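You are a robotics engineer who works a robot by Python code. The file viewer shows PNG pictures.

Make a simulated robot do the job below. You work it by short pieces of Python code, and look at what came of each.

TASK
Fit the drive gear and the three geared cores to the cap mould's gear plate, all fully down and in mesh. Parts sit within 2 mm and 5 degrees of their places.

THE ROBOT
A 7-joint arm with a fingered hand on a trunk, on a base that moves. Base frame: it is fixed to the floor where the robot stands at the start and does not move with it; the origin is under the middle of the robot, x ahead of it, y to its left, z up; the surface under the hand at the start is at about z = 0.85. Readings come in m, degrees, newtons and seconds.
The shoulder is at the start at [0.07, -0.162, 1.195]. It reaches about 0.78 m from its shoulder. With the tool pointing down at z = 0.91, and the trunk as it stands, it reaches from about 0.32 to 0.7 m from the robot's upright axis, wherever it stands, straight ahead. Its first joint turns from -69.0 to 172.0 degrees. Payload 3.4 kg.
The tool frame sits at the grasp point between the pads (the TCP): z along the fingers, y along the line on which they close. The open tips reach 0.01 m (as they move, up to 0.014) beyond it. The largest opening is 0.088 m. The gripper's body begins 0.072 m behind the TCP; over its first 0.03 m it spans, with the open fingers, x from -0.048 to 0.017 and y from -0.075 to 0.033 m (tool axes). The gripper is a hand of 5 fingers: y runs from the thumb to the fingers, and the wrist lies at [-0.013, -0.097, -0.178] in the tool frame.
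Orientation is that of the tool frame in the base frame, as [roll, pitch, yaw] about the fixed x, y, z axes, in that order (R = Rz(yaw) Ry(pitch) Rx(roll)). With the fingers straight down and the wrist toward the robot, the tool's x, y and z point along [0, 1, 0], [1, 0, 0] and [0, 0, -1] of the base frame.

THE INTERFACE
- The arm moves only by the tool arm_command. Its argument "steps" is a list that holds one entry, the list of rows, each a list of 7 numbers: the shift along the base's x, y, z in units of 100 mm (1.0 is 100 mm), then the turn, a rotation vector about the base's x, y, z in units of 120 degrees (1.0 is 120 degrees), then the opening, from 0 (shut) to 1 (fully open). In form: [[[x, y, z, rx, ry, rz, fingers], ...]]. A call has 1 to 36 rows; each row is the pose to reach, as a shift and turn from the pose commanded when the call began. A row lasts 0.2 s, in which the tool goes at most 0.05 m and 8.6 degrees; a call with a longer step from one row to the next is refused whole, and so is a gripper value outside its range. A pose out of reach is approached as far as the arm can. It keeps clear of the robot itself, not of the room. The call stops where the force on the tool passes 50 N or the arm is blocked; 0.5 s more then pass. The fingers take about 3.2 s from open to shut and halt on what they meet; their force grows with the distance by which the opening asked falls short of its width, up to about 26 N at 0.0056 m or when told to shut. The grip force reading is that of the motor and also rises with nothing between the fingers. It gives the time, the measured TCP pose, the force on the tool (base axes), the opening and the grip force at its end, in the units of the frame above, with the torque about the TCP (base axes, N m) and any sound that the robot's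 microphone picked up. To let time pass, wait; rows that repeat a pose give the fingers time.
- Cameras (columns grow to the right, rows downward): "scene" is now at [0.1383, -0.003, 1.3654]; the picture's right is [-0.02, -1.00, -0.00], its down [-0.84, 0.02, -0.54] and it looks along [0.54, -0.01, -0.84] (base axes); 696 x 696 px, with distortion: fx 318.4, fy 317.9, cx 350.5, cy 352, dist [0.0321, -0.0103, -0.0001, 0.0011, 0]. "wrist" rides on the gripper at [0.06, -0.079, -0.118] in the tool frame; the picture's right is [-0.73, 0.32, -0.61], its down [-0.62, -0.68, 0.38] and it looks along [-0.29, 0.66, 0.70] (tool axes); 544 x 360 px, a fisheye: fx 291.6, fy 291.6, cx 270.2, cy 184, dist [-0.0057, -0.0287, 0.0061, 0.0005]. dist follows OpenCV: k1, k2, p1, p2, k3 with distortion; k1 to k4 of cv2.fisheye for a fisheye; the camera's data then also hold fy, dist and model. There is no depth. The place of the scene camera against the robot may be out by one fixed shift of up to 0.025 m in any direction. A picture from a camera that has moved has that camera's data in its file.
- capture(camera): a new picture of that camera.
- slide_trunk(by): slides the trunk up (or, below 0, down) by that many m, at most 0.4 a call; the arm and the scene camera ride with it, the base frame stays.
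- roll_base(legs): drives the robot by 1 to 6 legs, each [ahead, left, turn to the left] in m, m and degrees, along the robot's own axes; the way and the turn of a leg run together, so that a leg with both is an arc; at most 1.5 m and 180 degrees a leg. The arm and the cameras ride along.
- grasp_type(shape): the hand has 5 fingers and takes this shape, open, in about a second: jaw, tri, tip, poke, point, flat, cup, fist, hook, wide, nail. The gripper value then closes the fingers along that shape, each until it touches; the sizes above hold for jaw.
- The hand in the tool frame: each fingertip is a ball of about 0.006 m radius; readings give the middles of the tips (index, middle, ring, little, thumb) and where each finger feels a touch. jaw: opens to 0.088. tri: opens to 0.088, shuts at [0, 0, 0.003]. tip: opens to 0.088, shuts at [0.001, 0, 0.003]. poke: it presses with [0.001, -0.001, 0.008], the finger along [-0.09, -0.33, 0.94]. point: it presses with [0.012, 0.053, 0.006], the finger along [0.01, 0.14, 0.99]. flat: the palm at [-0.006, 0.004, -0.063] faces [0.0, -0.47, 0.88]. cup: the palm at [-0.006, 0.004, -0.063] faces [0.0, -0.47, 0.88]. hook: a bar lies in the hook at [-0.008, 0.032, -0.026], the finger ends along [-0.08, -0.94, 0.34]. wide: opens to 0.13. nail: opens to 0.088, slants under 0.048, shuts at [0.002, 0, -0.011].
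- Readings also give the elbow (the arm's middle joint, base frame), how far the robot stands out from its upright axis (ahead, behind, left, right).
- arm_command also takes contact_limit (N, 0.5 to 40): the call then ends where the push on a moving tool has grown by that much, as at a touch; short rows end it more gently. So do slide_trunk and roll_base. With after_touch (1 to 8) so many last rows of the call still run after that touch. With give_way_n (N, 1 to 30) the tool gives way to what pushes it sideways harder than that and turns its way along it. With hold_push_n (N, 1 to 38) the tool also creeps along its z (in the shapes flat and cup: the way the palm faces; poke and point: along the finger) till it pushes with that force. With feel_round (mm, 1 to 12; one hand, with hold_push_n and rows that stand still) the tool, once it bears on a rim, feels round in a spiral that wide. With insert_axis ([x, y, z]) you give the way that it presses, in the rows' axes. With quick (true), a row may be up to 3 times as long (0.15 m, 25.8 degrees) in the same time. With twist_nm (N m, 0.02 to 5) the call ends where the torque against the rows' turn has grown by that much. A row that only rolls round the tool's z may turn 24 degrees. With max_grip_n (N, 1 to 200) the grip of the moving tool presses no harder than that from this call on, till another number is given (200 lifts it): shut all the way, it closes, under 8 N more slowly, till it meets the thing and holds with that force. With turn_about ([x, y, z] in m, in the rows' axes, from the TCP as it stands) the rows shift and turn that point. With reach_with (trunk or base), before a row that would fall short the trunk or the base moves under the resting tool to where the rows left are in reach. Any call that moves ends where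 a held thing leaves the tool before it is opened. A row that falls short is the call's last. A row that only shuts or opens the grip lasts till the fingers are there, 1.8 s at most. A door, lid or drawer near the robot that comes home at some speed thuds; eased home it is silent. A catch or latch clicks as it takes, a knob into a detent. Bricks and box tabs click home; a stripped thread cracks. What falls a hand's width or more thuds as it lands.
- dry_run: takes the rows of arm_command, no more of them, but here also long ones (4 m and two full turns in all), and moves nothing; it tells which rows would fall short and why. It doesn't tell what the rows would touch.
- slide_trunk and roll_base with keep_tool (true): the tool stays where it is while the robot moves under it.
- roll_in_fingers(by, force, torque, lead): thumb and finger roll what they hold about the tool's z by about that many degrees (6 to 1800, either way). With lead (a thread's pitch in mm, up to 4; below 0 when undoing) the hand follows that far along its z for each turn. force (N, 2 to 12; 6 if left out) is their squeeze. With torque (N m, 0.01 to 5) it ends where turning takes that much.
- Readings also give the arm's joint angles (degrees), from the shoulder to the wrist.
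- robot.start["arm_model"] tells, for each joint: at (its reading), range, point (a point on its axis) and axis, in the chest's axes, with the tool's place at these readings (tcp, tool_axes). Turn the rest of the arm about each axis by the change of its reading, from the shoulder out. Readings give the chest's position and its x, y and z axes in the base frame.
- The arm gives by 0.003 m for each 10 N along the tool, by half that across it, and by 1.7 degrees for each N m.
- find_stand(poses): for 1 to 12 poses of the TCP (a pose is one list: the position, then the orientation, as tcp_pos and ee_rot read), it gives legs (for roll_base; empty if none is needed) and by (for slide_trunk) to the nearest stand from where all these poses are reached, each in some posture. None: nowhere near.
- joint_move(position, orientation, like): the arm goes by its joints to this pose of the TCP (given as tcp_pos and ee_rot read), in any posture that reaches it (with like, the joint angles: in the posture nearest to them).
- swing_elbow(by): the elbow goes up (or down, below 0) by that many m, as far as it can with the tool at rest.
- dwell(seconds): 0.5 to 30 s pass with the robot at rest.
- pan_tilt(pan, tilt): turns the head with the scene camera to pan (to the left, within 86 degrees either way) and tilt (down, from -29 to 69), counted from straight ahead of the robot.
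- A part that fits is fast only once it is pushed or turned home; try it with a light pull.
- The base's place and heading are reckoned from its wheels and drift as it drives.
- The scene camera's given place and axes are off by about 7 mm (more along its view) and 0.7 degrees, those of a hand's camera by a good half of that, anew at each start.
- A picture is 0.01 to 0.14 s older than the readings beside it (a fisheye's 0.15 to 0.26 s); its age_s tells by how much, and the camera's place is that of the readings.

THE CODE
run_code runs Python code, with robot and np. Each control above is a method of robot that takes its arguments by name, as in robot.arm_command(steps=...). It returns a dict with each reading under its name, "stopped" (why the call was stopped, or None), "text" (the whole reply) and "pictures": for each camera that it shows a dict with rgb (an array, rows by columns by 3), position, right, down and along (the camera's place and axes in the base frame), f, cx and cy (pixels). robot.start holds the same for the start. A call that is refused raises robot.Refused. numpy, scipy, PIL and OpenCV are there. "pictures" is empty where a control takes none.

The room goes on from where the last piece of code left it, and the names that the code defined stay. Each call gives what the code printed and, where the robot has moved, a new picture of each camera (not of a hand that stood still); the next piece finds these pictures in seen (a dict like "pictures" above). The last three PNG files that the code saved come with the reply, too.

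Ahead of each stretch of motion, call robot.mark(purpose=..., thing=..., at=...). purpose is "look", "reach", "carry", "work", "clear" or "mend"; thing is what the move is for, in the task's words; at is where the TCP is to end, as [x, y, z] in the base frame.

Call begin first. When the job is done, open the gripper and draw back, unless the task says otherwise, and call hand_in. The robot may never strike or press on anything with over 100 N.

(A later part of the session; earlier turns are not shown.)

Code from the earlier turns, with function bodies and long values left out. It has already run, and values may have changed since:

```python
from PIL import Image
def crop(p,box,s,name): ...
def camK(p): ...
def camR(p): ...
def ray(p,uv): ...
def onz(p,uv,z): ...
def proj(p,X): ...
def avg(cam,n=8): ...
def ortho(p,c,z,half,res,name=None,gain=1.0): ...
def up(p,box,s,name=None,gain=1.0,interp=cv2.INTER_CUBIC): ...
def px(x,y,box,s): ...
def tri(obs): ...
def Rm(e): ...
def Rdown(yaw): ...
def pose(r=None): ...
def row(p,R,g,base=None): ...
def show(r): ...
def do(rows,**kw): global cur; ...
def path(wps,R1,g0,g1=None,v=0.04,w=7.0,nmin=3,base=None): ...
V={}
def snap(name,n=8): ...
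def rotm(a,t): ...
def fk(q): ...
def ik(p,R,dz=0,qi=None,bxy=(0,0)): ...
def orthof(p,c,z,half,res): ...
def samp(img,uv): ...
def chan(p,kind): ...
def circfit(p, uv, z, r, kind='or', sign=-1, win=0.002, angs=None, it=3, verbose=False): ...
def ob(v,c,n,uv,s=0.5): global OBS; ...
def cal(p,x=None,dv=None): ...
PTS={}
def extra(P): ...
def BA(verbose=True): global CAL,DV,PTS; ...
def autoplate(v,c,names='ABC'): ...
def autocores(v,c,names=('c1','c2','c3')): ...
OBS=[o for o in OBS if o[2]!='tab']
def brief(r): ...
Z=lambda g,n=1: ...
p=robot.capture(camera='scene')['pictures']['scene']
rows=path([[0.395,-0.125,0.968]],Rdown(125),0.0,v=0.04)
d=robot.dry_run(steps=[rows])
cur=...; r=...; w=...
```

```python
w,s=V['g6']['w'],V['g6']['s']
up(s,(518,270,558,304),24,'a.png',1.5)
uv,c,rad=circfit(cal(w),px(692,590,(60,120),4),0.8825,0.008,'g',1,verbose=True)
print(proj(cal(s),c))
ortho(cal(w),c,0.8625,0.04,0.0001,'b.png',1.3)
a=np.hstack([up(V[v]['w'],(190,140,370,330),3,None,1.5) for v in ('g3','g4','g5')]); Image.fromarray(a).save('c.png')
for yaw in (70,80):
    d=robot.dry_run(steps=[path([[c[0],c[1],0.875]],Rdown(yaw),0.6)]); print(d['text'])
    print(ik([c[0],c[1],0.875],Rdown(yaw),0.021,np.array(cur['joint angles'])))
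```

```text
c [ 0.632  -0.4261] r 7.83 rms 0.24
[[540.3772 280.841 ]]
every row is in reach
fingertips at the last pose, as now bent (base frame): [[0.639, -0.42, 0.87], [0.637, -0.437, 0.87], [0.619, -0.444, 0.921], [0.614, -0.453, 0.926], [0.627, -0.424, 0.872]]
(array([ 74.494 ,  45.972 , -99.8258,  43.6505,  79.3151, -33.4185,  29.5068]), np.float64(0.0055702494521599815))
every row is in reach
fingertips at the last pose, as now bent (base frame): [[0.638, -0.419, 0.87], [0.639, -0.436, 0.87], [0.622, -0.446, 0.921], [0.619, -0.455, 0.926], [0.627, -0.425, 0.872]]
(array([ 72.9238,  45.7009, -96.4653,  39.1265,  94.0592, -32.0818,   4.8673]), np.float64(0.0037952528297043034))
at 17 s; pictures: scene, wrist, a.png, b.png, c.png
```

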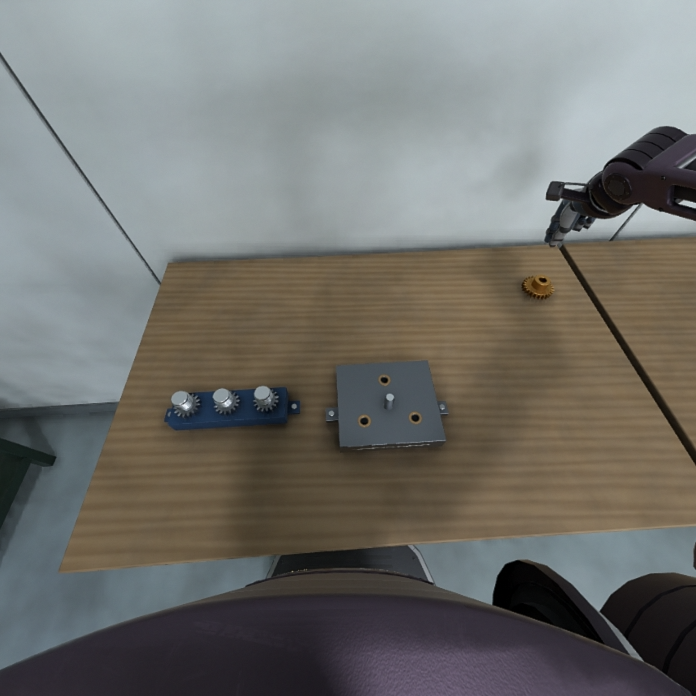

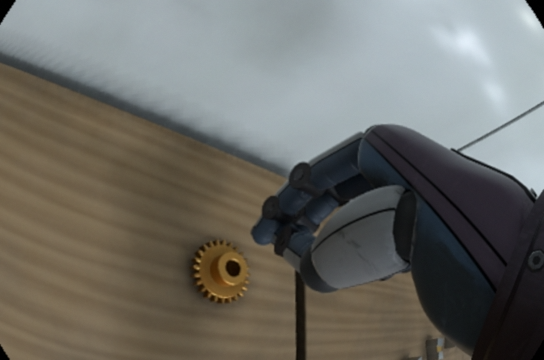

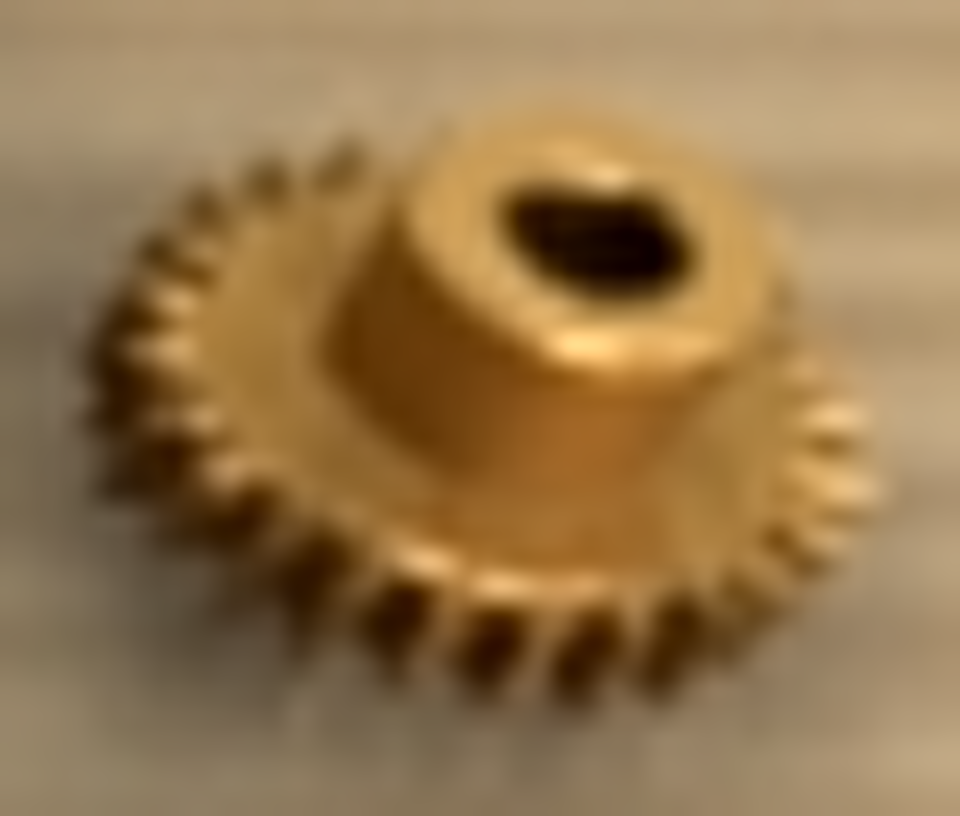

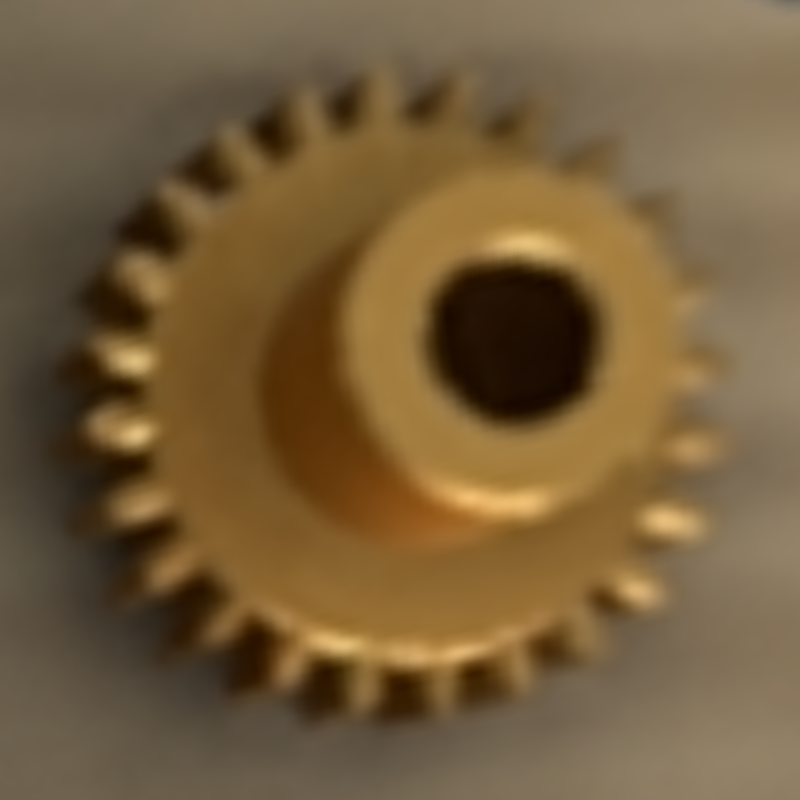

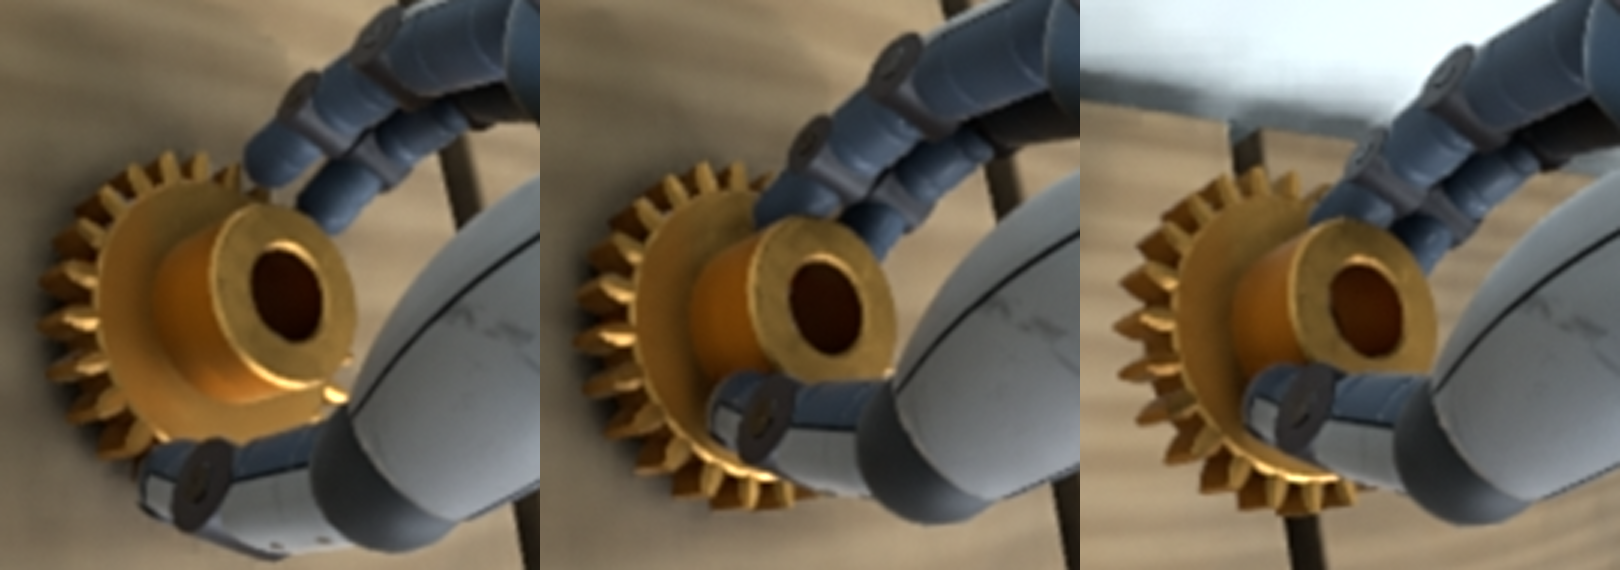

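```python
wo=V['g6']['w']
w,s=snap('g6b',6)
print(wo['position'],w['position'],V['g6']['s']['position'],s['position'])
uv,c,rad=circfit(cal(w),px(692,590,(60,120),4),0.8825,0.008,'g',1,verbose=True); print(uv)
print(proj(cal(s),c), onz(cal(s),(542.4,279.2),0.8825))
up(s,(518,270,558,304),24,'a.png',1.5)
print(proj(cal(s),[PTS[k] for k in 'ABC'])); autoplate('g6b','s'); print([o[3] for o in OBS[-3:]])
```

```text
[ 0.5595 -0.2975  1.1169] [ 0.5595 -0.2975  1.1169] [ 0.1383 -0.0047  1.3851] [ 0.1383 -0.0047  1.3851]
c [ 0.632  -0.4261] r 7.84 rms 0.24
[232.5757 267.7713]
[[540.3831 280.8452]] [ 0.6368 -0.432   0.8825]
[[383.9692 379.4159]
 [363.9125 420.397 ]
 [414.9287 417.2487]]
c [ 0.3935 -0.0713] r 11.13 rms 0.19
c [ 0.3177 -0.0331] r 10.97 rms 0.07
c [ 0.3223 -0.1178] r 10.93 rms 0.09
[array([383.9043, 379.4303]), array([363.884 , 420.4538]), array([414.8999, 417.3088])]
at 17 s; pictures: a.png
```

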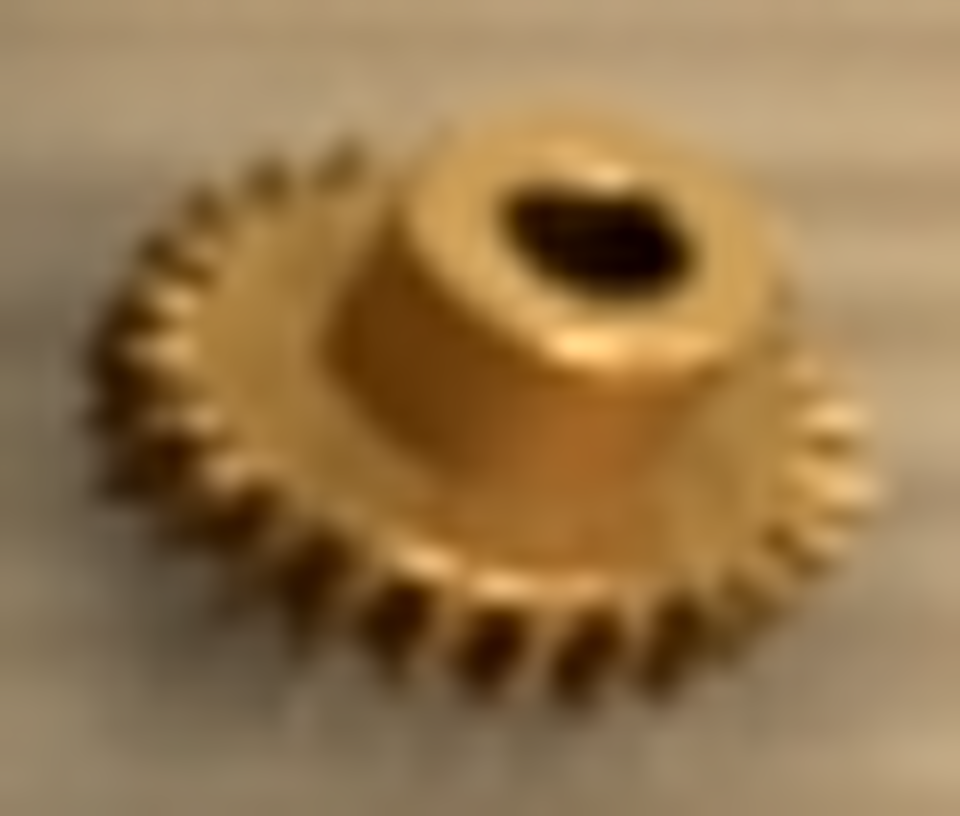

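```python
robot.mark(purpose='mend',thing='drive gear',at=[0.636,-0.431,0.874])
CMD=list(pose())   # tracked commanded pose
def go(wps,R1,g0,g1=None,check=True,kw={},**k):
    global CMD
    rows=path(wps,R1,g0,g1,base=tuple(CMD),**k)
    if check:
        d=robot.dry_run(steps=[rows])
        if 'every row' not in d['text']: print('DRY',d['text']); return None
    r=do(rows,**kw)
    CMD=list(pose()) if (r['stopped'] or 'commanded pose is now' in r['text']) else [np.array(wps[-1],float),R1]
    brief(r); print('cmd',CMD[0],'err mm',((pose()[0]-CMD[0])*1000).round(1)); return r
r=go([[0.635,-0.430,0.905]],Rdown(70),0.1,0.6,v=0.02)
w,s=snap('h1',6)
uv,c,rad=circfit(cal(w),proj(cal(w),[0.636,-0.431,0.8825])[0],0.8825,0.008,'g',1,win=0.004,verbose=True)
uv,c,rad=circfit(cal(w),uv,0.8825,0.008,'g',1,verbose=True)
ortho(cal(w),c,0.8625,0.04,0.0001,'b.png',1.3)
```

```text
clock: 19.1
tcp_pos: [0.6344, -0.4304, 0.9039]
ee_rot: [-179.8, 0.3, 70.3]
force: [-0.2, -0.3, 0.2]
moment: [-0.01, -0.05, 0.0]
opening: 0.0548
gripper_force: 0.0
shape: tri
fingertips: [[0.0082, 0.0312, 0.0039], [-0.0068, 0.0328, 0.0028], [-0.0211, -0.0059, -0.046], [-0.0312, -0.0069, -0.052], [0.0006, -0.0329, 0.0029]]
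joint angles: [85.3, 47.1, -116.8, 48.2, 88.3, -31.7, 31.7]
joints allow a turn about the tool's z of: [50.0, 0.0]
cmd [ 0.635 -0.43   0.905] err mm [-0.6 -0.4 -1.1]
c [ 0.6336 -0.431 ] r 7.86 rms 0.12
c [ 0.6336 -0.431 ] r 7.84 rms 0.12
at 19 s; pictures: scene, wrist, b.png
```

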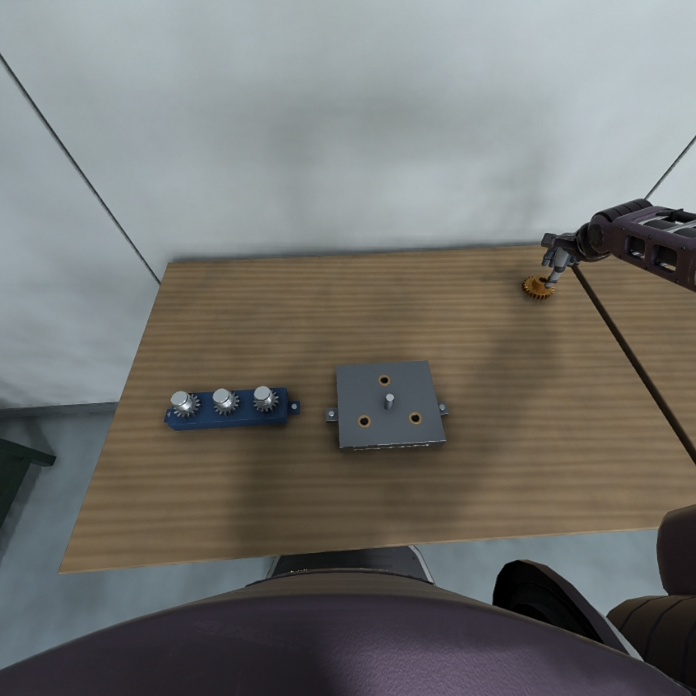

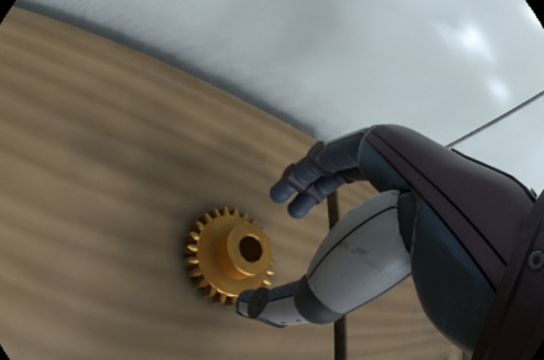

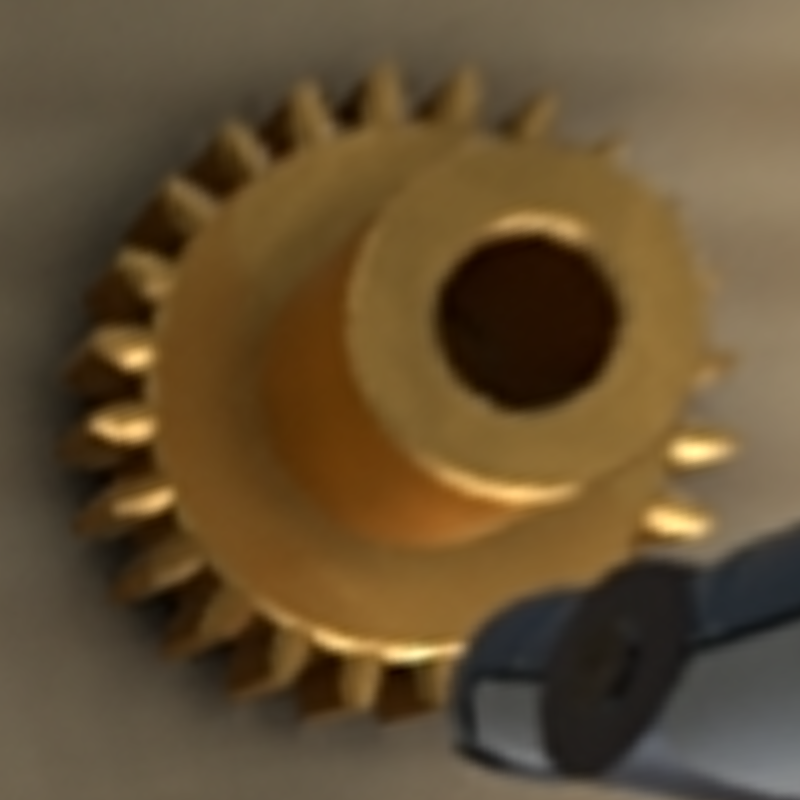

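```python
r=go([[0.6352,-0.4313,0.8745]],Rdown(70),0.6,0.5,v=0.015)
w,s=snap('h2',4)
print(circfit(cal(w),(285,240),0.8825,0.008,'g',1,win=0.003,verbose=True))
r=do(Z(0.0,3),max_grip_n=12); brief(r)
w,s=snap('h3',4)
print(circfit(cal(w),(285,240),0.8825,0.008,'g',1,win=0.003,verbose=True))
def strip(vs,name='c.png',box=(190,140,370,330),s=3):
    Image.fromarray(np.hstack([up(V[v]['w'],box,s,None,1.5) for v in vs])).save(name)
strip(('h2','h3'),s=4)
```

```text
clock: 20.1
tcp_pos: [0.6335, -0.4324, 0.8723]
ee_rot: [-179.9, 0.2, 70.2]
force: [-0.3, 0.6, 0.5]
moment: [0.0, 0.0, -0.01]
opening: 0.0431
gripper_force: 0.0
shape: tri
fingertips: [[0.0068, 0.027, 0.0025], [-0.0064, 0.0275, 0.0028], [-0.0211, -0.0059, -0.046], [-0.0297, -0.0071, -0.0521], [0.0001, -0.0284, 0.0027]]
joint angles: [79.5, 44.2, -114.1, 41.7, 91.2, -29.0, 27.5]
joints allow a turn about the tool's z of: [50.0, 0.0]
cmd [ 0.6352 -0.4313  0.8745] err mm [-1.7 -1.1 -2.2]
c [ 0.6361 -0.431 ] r 7.85 rms 0.09
(array([282.862 , 234.6241]), array([ 0.6361, -0.431 ,  0.8825]), np.float64(0.007848138744391149))
clock: 22.3
tcp_pos: [0.6333, -0.4326, 0.872]
ee_rot: [-179.9, 0.2, 70.2]
force: [0.0, -0.1, 0.6]
mean force: [-0.27, -0.12, -0.05]
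moment: [0.0, 0.0, -0.01]
opening: 0.0282
gripper_force: 12.0
shape: tri
fingertips: [[0.0061, 0.0211, 0.0029], [-0.0076, 0.0208, 0.0035], [-0.0219, -0.006, -0.0526], [-0.0302, -0.0081, -0.0566], [0.0012, -0.0179, 0.0022]]
touch: [[0.0059, 0.0181, 0.0031], [-0.0045, 0.018, 0.0032], -, -, [-0.0007, -0.0131, 0.0027]]
joint angles: [79.5, 44.2, -114.1, 41.7, 91.1, -29.0, 27.6]
joints allow a turn about the tool's z of: [50.0, 0.0]
c [ 0.6355 -0.4318] r 7.94 rms 0.12
(array([284.0364, 235.381 ]), array([ 0.6355, -0.4318,  0.8825]), np.float64(0.007944403474215364))
at 22 s; pictures: scene, wrist, c.png
```

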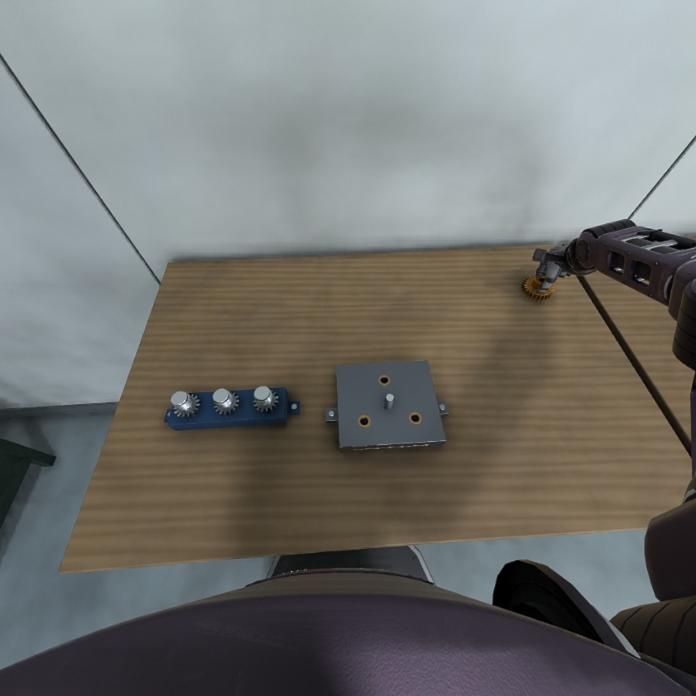

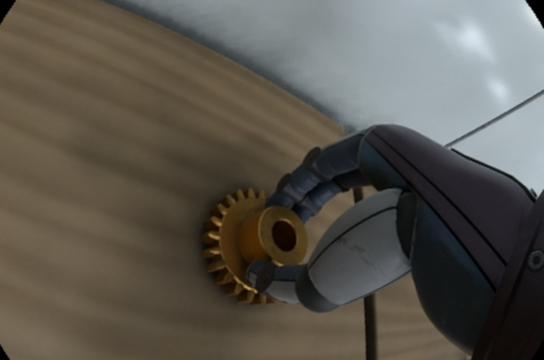

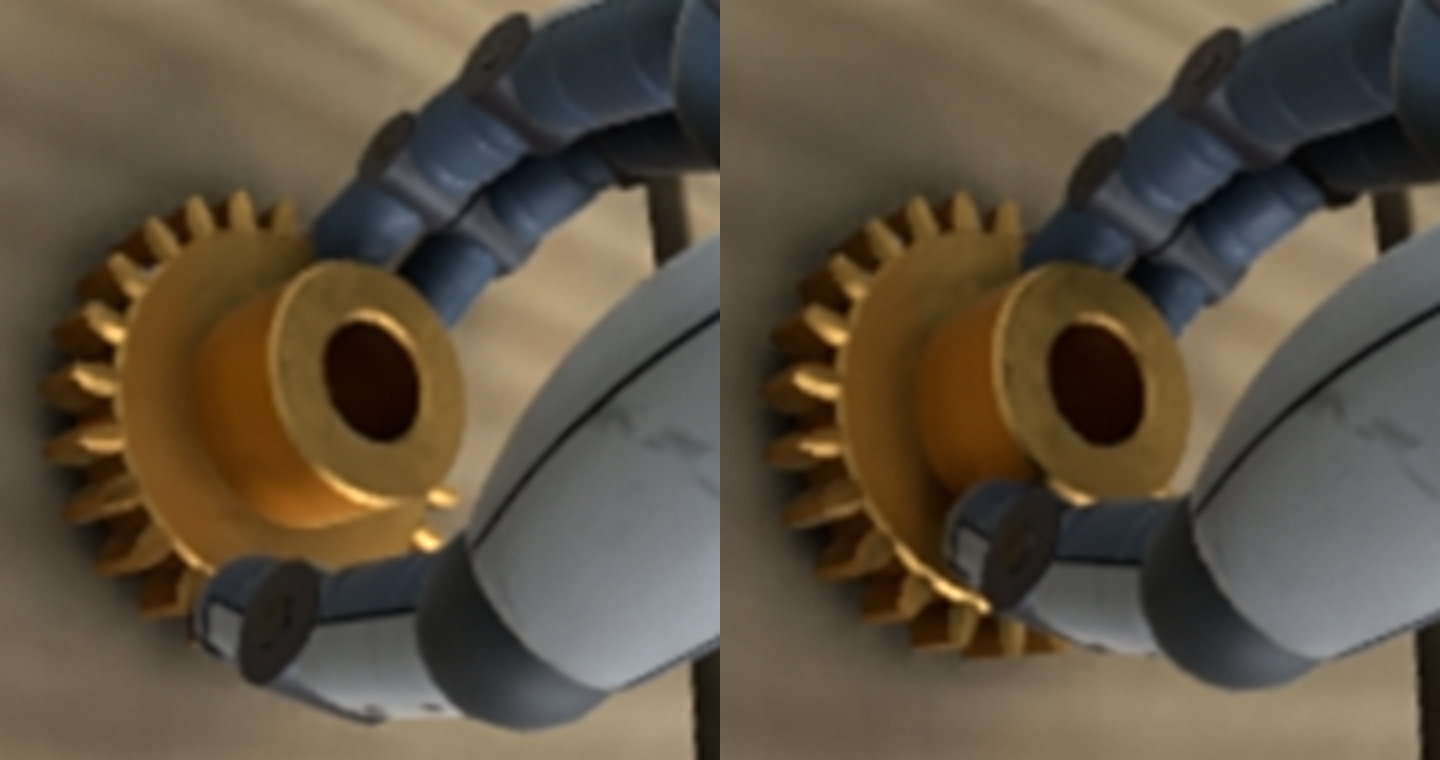

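```python
robot.mark(purpose='carry',thing='drive gear',at=[0.3445,-0.0741,0.908])
r=go([[0.632,-0.427,0.886],[0.55,-0.32,0.89]],Rdown(90),0.0,v=0.018)
w,s=snap('h4',4)
strip(('h3','h4'),s=4)
```

```text
clock: 25.2
tcp_pos: [0.5504, -0.3204, 0.8899]
ee_rot: [179.9, 0.2, 89.8]
force: [-0.6, -0.1, -3.2]
moment: [-0.02, 0.02, 0.04]
opening: 0.0275
gripper_force: 11.4
shape: tri
fingertips: [[0.0061, 0.0211, 0.0029], [-0.0076, 0.0208, 0.0035], [-0.0217, -0.0035, -0.0546], [-0.031, -0.0047, -0.0596], [0.0006, -0.0173, 0.0025]]
touch: [[0.0062, 0.0175, 0.0031], [-0.0053, 0.018, 0.0039], -, -, [-0.0003, -0.0135, 0.0016]]
joint angles: [88.8, 61.0, -118.5, 91.0, 53.2, -32.6, 56.3]
joints allow a turn about the tool's z of: [110.0, -10.0]
cmd [ 0.55 -0.32  0.89] err mm [ 0.4 -0.4 -0.1]
at 25 s; pictures: scene, wrist, c.png
```

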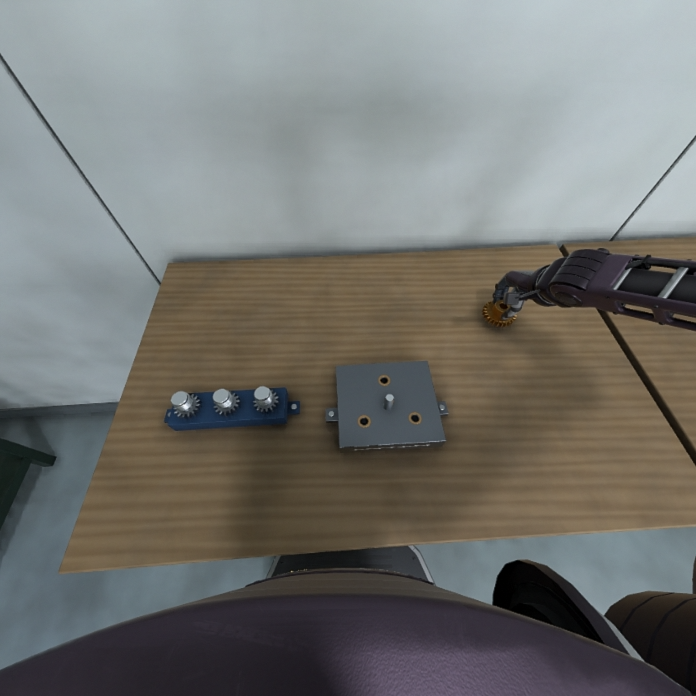

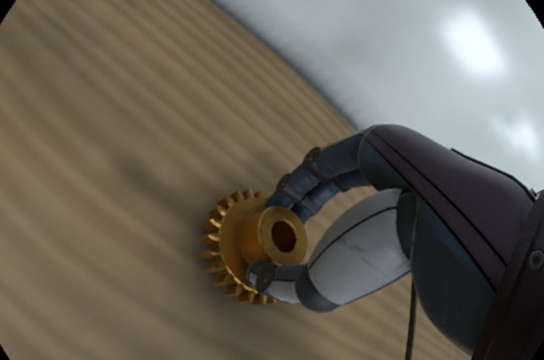

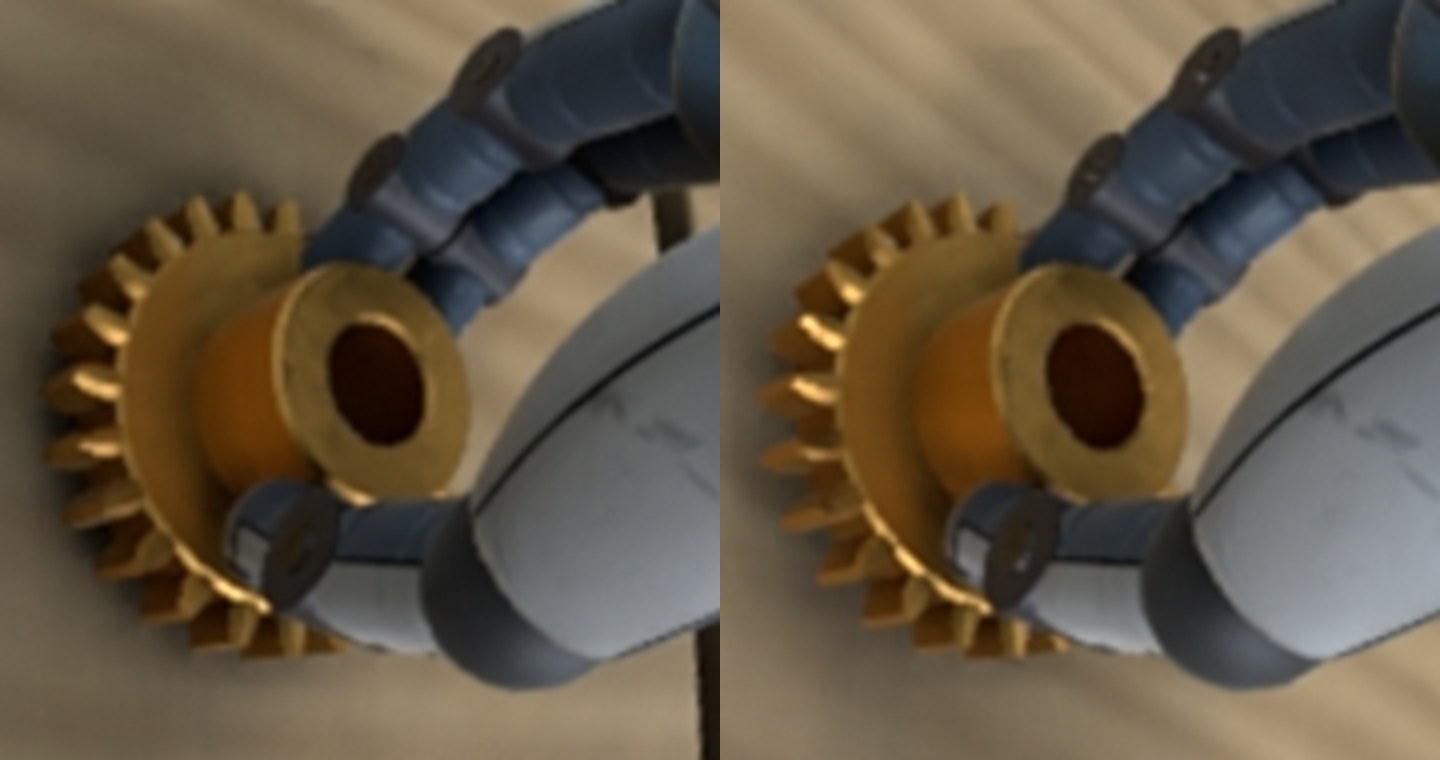

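```python
def trunk(by,**k):
    global cur,CMD
    z0=cur['chest position'][2]
    r=robot.slide_trunk(by=by,**k); cur=r; brief(r); print('chest dz',r['chest position'][2]-z0)
    if 'out of reach' in r['text'] or r['stopped']: CMD=list(pose())
    elif not k.get('keep_tool'): CMD[0]=CMD[0]+[0,0,by]
    print('cmd',CMD[0],'err mm',((pose()[0]-CMD[0])*1000).round(1)); return r
r=trunk(0.08)
if r['stopped'] is None and r['opening']>0.025:
    r=go([[0.395,-0.115,0.962]],Rdown(128),0.0,v=0.028)
w,s=snap('h5',6)
strip(('h4','h5'),s=4)
up(w,(60,160,360,360),4,'a.png',1.4)
```

```text
clock: 26.7
tcp_pos: [0.5503, -0.3224, 0.9687]
ee_rot: [179.9, 0.2, 89.8]
force: [-0.9, -1.0, -3.9]
moment: [-0.02, 0.02, 0.02]
opening: 0.0275
gripper_force: 11.5
shape: tri
fingertips: [[0.0061, 0.0211, 0.0029], [-0.0076, 0.0208, 0.0035], [-0.0217, -0.0035, -0.0546], [-0.031, -0.0047, -0.0596], [0.0006, -0.0173, 0.0025]]
touch: [[0.0061, 0.0184, 0.0029], [-0.0054, 0.0179, 0.0031], -, -, [-0.0002, -0.0134, 0.0027]]
joint angles: [89.1, 60.8, -119.2, 90.9, 53.2, -32.2, 56.6]
chest dz 0.08020000000000005
cmd [ 0.55 -0.32  0.97] err mm [ 0.3 -2.4 -1.3]
clock: 30.4
tcp_pos: [0.396, -0.1153, 0.9612]
ee_rot: [179.9, -0.2, 128.1]
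force: [-1.0, 0.0, -3.8]
moment: [-0.04, 0.01, 0.0]
opening: 0.0275
gripper_force: 12.1
shape: tri
fingertips: [[0.0061, 0.0211, 0.0029], [-0.0076, 0.0208, 0.0035], [-0.0217, -0.0035, -0.0546], [-0.031, -0.0047, -0.0596], [0.0006, -0.0173, 0.0025]]
touch: [[0.0056, 0.0179, 0.0031], [-0.005, 0.0183, 0.0034], -, -, [0.0007, -0.013, 0.0018]]
joint angles: [82.6, 57.3, -118.6, 129.1, 27.8, -42.4, 62.0]
joints allow a turn about the tool's z of: [40.0, -30.0]
cmd [ 0.395 -0.115  0.962] err mm [ 1.  -0.3 -0.8]
at 30 s; pictures: scene, wrist, c.png, a.png
```

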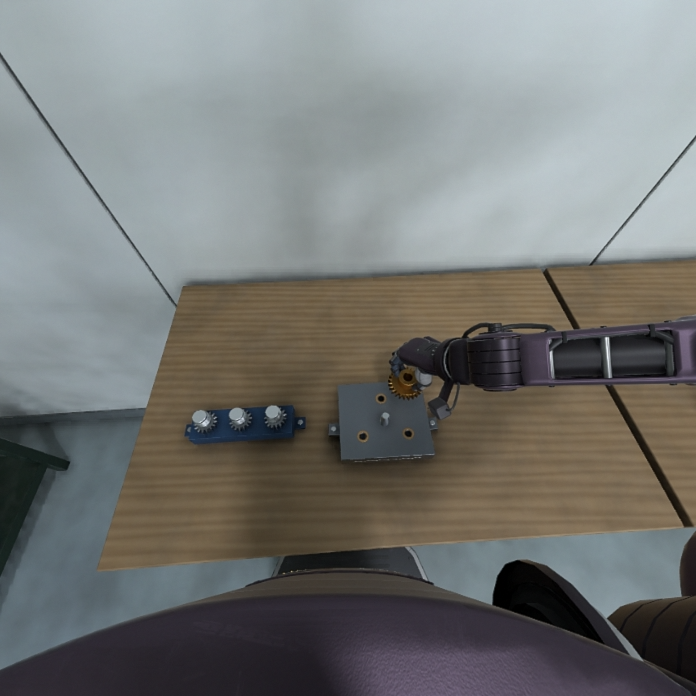

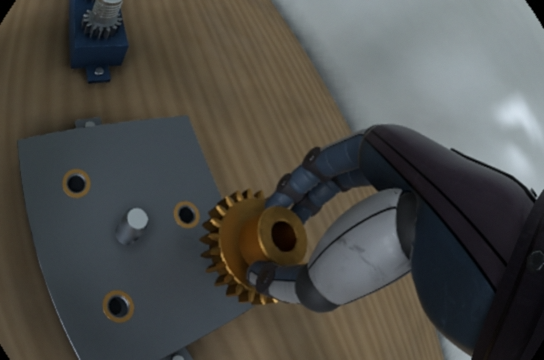

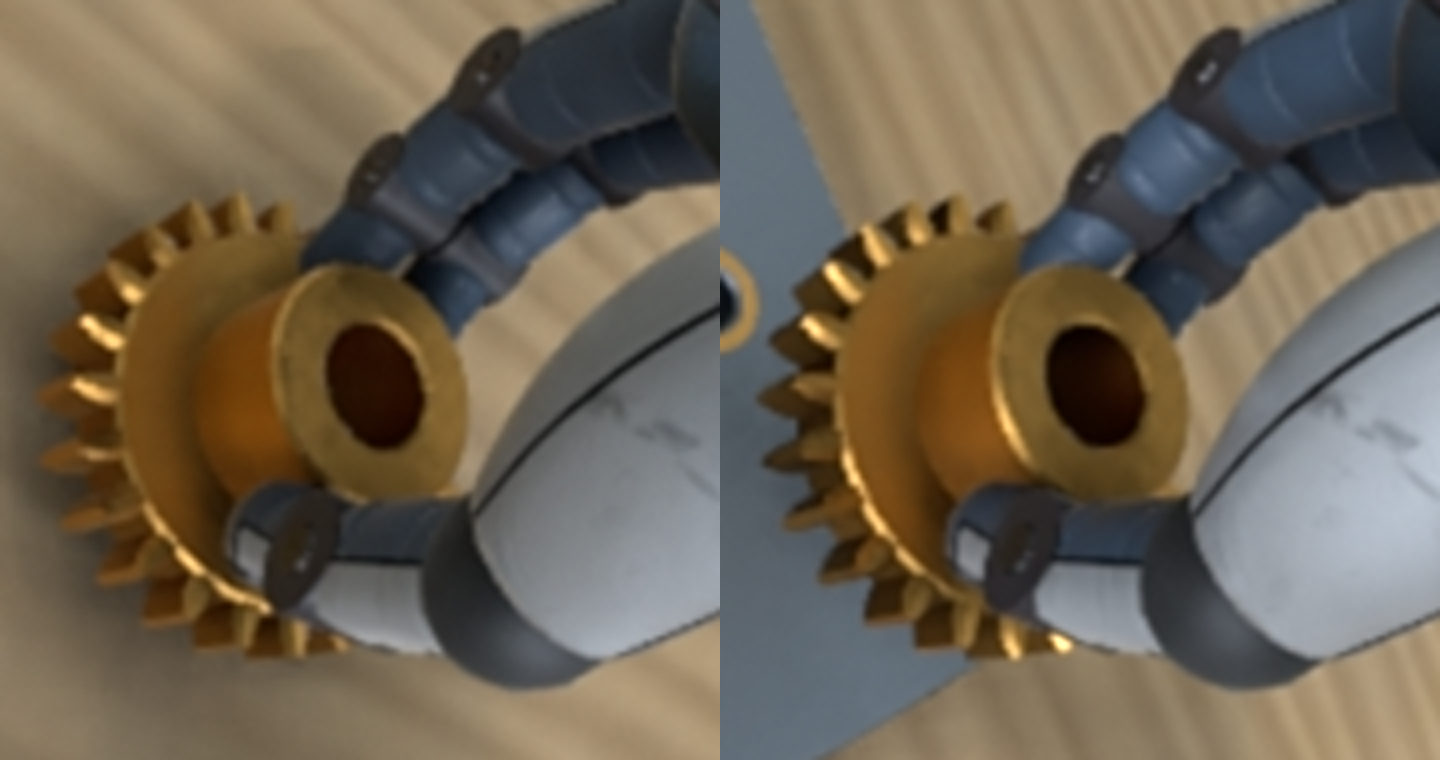

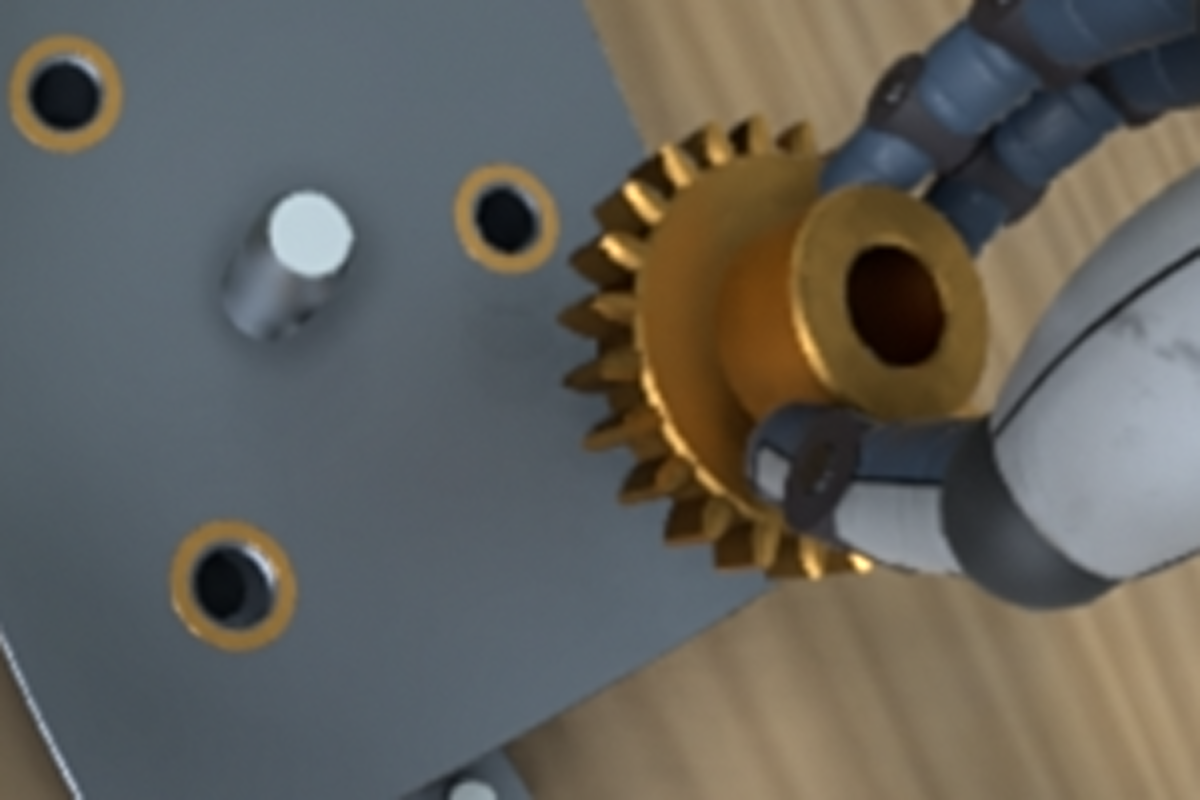

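```python
w,s=V['h5']['w'],V['h5']['s']
autoplate('h5','s'); autoplate('h5','w'); autocores('h5','s')
ob('h5','w','shaft',circfit(cal(w),proj(cal(w),PTS['shaft'])[0],0.9196,0.0062,'g',win=0.0015,verbose=True)[0],0.3)
zh=0.9612+0.010
uvw,c,rad=circfit(cal(w),(284,236),zh,0.008,'g',1,verbose=True)
uvw2,c,rad=circfit(cal(w),(284,236),zh,0.016,'g',0,win=0.001,verbose=True); print(uvw,uvw2)
uvs,c,rad=circfit(cal(s),proj(cal(s),c)[0],zh,0.008,'g',1,verbose=True)
ob('h5','w','held',uvw,0.4); ob('h5','s','held',uvs,0.3)
BA()
up(s,(380,350,440,410),15,'a.png',1.4)
up(w,(60,0,150,90),10,'b.png',1.5)
```

```text
c [ 0.3933 -0.0713] r 11.26 rms 0.14
c [ 0.3175 -0.033 ] r 11.08 rms 0.18
c [ 0.322  -0.1177] r 11.1 rms 0.16
c [ 0.3936 -0.0734] r 10.35 rms 0.09
c [ 0.3186 -0.0355] r 10.28 rms 0.06
c [ 0.3232 -0.1195] r 10.27 rms 0.08
c [0.346  0.2618] r 12.08 rms 0.35
c [0.35   0.1968] r 12.1 rms 0.42
c [0.3532 0.1317] r 12.33 rms 0.58
c [ 0.3451 -0.0763] r 6.03 rms 0.08
c [ 0.3948 -0.114 ] r 7.89 rms 0.11
c [ 0.3949 -0.1136] r 15.87 rms 0.35
[283.6443 235.7717] [283.5731 234.9997]
c [ 0.3953 -0.1122] r 8.1 rms 0.34
('g1', 's') {'A': (-0.0, 0.0), 'B': (-0.0, 0.0), 'C': (-0.0, 0.0)}
('g1', 'w') {'hub': (0.0, -0.2)}
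('g2', 's') {'A': (-0.0, 0.1), 'B': (-0.0, 0.0), 'C': (-0.1, 0.0), 'c1': (-0.0, 0.1), 'c2': (-0.0, -0.1), 'c3': (0.3, -0.2)}
('g2', 'w') {'hub': (-0.2, -0.0)}
('g3', 'w') {'hub': (0.4, 0.1)}
('g6b', 's') {'A': (0.0, 0.0), 'B': (-0.0, -0.0), 'C': (-0.0, -0.0)}
('h5', 's') {'A': (0.0, 0.0), 'B': (0.0, -0.0), 'C': (0.0, -0.0), 'c1': (0.1, -0.1), 'c2': (-0.1, 0.0), 'c3': (-0.1, -0.0), 'held': (-0.1, 0.0)}
('h5', 'w') {'A': (0.1, 0.0), 'B': (-0.2, -0.1), 'C': (0.0, 0.2), 'shaft': (-0.2, -0.2), 'held': (0.0, 0.0)}
('plate', 's') {'A': (-0.0, 0.0), 'B': (0.0, 0.0), 'C': (0.0, -0.0)}
('plate', 'w') {'A': (-0.0, 0.2), 'B': (0.0, -0.0), 'shaft': (0.2, -0.4), 'corner': (-0.2, 0.2), 'corner2': (-0.2, 0.2), 'pscrew2': (-0.1, -0.2)}
('start', 's') {'corner': (-0.6, -0.8), 'pscrew': (-0.3, 0.2), 'rscrew': (-0.1, 0.0), 'rackFR': (-0.4, 0.2), 'rackNR': (-0.5, 0.3), 'A': (0.1, 0.0), 'B': (0.1, -0.0), 'C': (0.0, -0.0), 'shaft': (0.1, 0.1), 'corner2': (0.2, -0.6), 'corner3': (-0.0, 0.0), 'corner4': (-0.0, -0.0), 'pscrew2': (0.1, 0.1), 'c1': (-0.0, 0.0), 'c2': (0.0, -0.1), 'c3': (0.1, 0.1), 'hub': (-0.6, 0.8)}
('start', 'w') {'corner': (0.6, 0.2), 'pscrew': (0.3, -0.0), 'rscrew': (0.1, -0.0), 'rackFR': (0.3, 0.0), 'rackNR': (0.4, -0.0), 'c2': (-0.2, 0.2), 'c3': (-0.3, -0.2)}
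tip start w 0 [1.7 2.2]
tip start w 1 [0.  1.1]
tip start w 2 [-0.1  1.8]
tip plate w 0 [0.1 0.3]
tip plate w 1 [-1.3  0.1]
tip start s 4 [-0.  -0.5]
tip plate s 4 [-0.2 -0.6]
tip g2 w 0 [-0.8 -0.5]
tip g2 w 1 [-0.3  1.2]
tip g1 s 0 [-0.1 -0.2]
tip g1 s 4 [ 1.  -1.4]
CAL [ 5.56  2.45 -6.37 -0.15 -0.25 -0.27 -4.15 -1.45  4.56  0.18  0.42  0.59] 
sd [1.14 1.17 1.2  0.12 0.12 0.1  0.55 0.49 0.69 0.13 0.16 0.13] cost 29.064472756023036
A [ 0.3958 -0.0719  0.8832] [0.5 0.3 0.7]
B [ 0.3202 -0.0333  0.8832] [0.5 0.4 0.7]
C [ 0.3245 -0.1181  0.8832] [0.4 0.4 0.7]
c1 [0.3498 0.2618 0.9204] [1.1 1.1 1.5]
c2 [0.3533 0.1969 0.9203] [1.  0.8 1.5]
c3 [0.3565 0.1317 0.9204] [0.9 0.7 1.5]
corner [0.4272 0.0149 0.8831] [0.7 0.6 0.7]
corner2 [ 0.4361 -0.1549  0.8832] [0.6 0.6 0.7]
corner3 [ 0.2856 -0.1621  0.8832] [0.9 0.9 0.7]
corner4 [0.2778 0.0067 0.8832] [1.  0.9 0.7]
held [ 0.3987 -0.1131  0.9669] [1.4 0.4 1.6]
hub [ 0.6707 -0.4448  0.8781] [0.5 0.9 1.2]
pscrew [0.3422 0.0233 0.8624] [1.  0.8 2.5]
pscrew2 [ 0.352  -0.172   0.8624] [1.1 1.3 2.5]
rackFR [0.3869 0.1047 0.8762] [1.2 0.8 2.6]
rackNR [0.331  0.1008 0.8762] [1.  0.8 2.6]
rscrew [0.3592 0.0905 0.8562] [1.2 0.8 3.7]
shaft [ 0.3468 -0.0745  0.9169] [0.5 0.4 0.8]
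at 30 s; pictures: a.png, b.png
```

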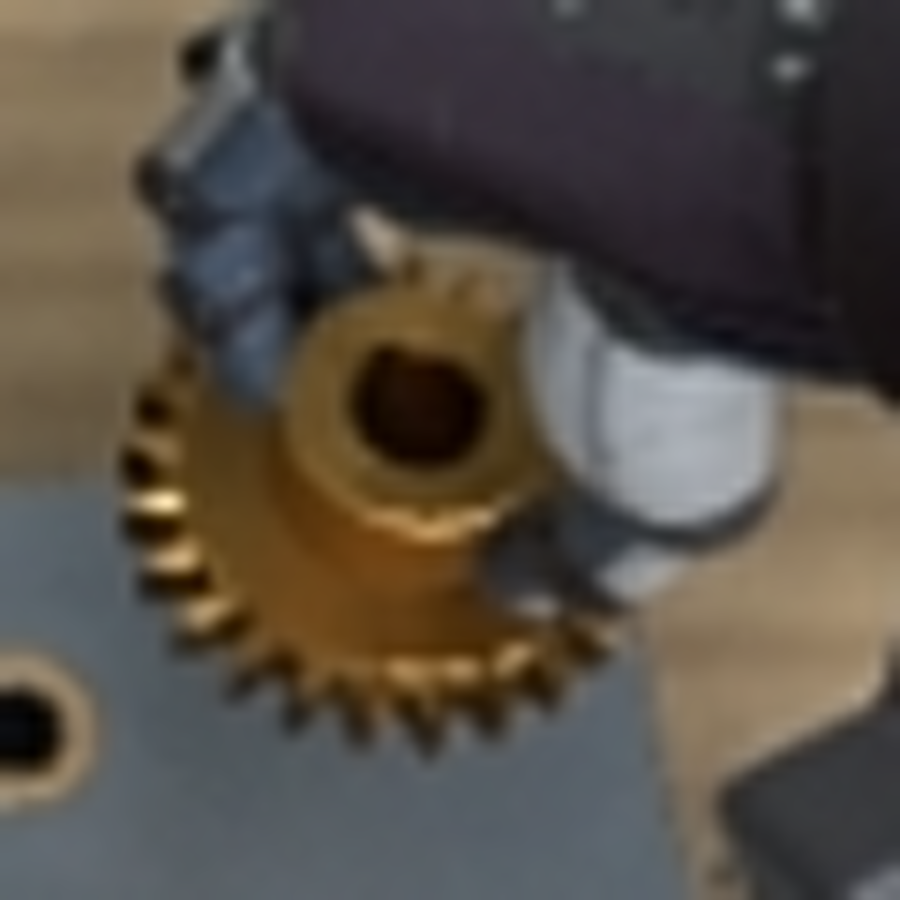

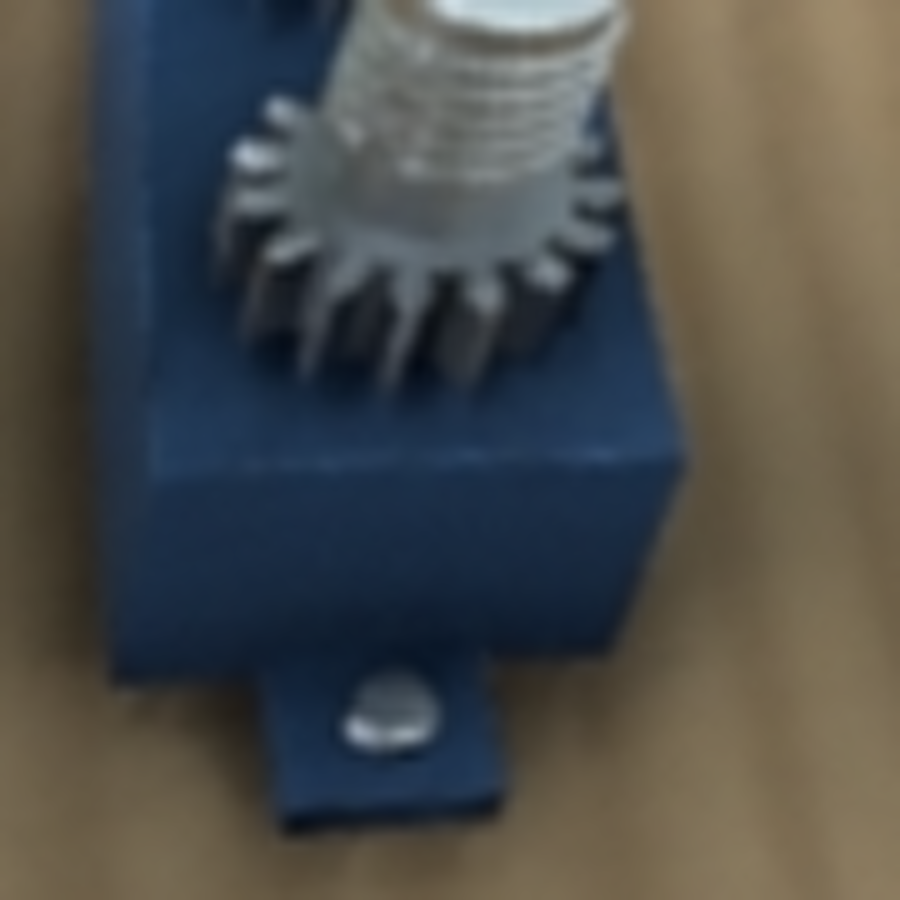

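```python
HT=np.array([0.0001,0.0032,-0.006])
R1=Rdown(130); T=PTS['shaft']-R1.apply(HT); T[2]=0.949
r=go([T+[0.004,-0.003,0.004],T],R1,0.0,v=0.02)
w,s=snap('h6',6)
def refit(p,names='ABC',verbose=True):
    # offset of the seen bushings from the map (seen - map)
    q=cal(p); o=[]
    for n in names:
        uv,c,rad=circfit(q,proj(q,PTS[n])[0],PTS[n][2],0.0105,win=0.0015); o.append((c-PTS[n])*1000)
        if verbose: print('  ',p['model'],n,o[-1][:2].round(2),round(rad*1000,2))
    return np.mean(o,0)/1000
ow=refit(w,'BC'); os_=refit(s,'BC')
p0,R0=pose(); h=p0+R0.apply(HT); print('kin',(h-PTS['shaft'])*1000)
uvw,c,rad=circfit(cal(w),(284,236),h[2],0.008,'g',1); print('w',uvw,(c-ow-PTS['shaft'])*1000,rad)
uvs,c,rad=circfit(cal(s),proj(cal(s),c)[0],h[2],0.008,'g',1); print('s',uvs,(c-os_-PTS['shaft'])*1000,rad)
up(s,(350,375,425,450),12,'a.png',1.4)
up(w,(60,120,360,360),4,'b.png',1.4)
```

```text
clock: 31.8
tcp_pos: [0.3447, -0.0769, 0.9491]
ee_rot: [180.0, 0.0, 130.0]
force: [-0.4, 0.4, -3.4]
moment: [0.01, 0.02, -0.01]
opening: 0.0275
gripper_force: 12.3
shape: tri
fingertips: [[0.0061, 0.0211, 0.0029], [-0.0076, 0.0208, 0.0035], [-0.0217, -0.0035, -0.0546], [-0.031, -0.0047, -0.0596], [0.0006, -0.0173, 0.0025]]
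touch: [[0.0067, 0.018, 0.0028], [-0.0054, 0.0172, 0.0033], -, -, [0.0, -0.0128, 0.0018]]
joint angles: [73.3, 52.5, -115.9, 136.7, 16.7, -54.0, 69.5]
joints allow a turn about the tool's z of: [20.0, -40.0]
cmd [ 0.3444 -0.0766  0.949 ] err mm [ 0.3 -0.3  0.1]
   fisheye B [-0.23  0.08] 7.87
   fisheye C [-0.64  0.12] 8.88
   radial B [-0.16  0.16] 11.1
   radial C [-0.3   0.35] 11.08
kin [ 0.3255 -0.2743 38.2477]
w [283.7358 235.77  ] [ 1.022   0.8772 38.2477] 0.008075538773990967
s [387.433  407.1824] [-0.3268 -0.3324 38.2477] 0.008621611491573113
at 32 s; pictures: scene, wrist, a.png, b.png
```

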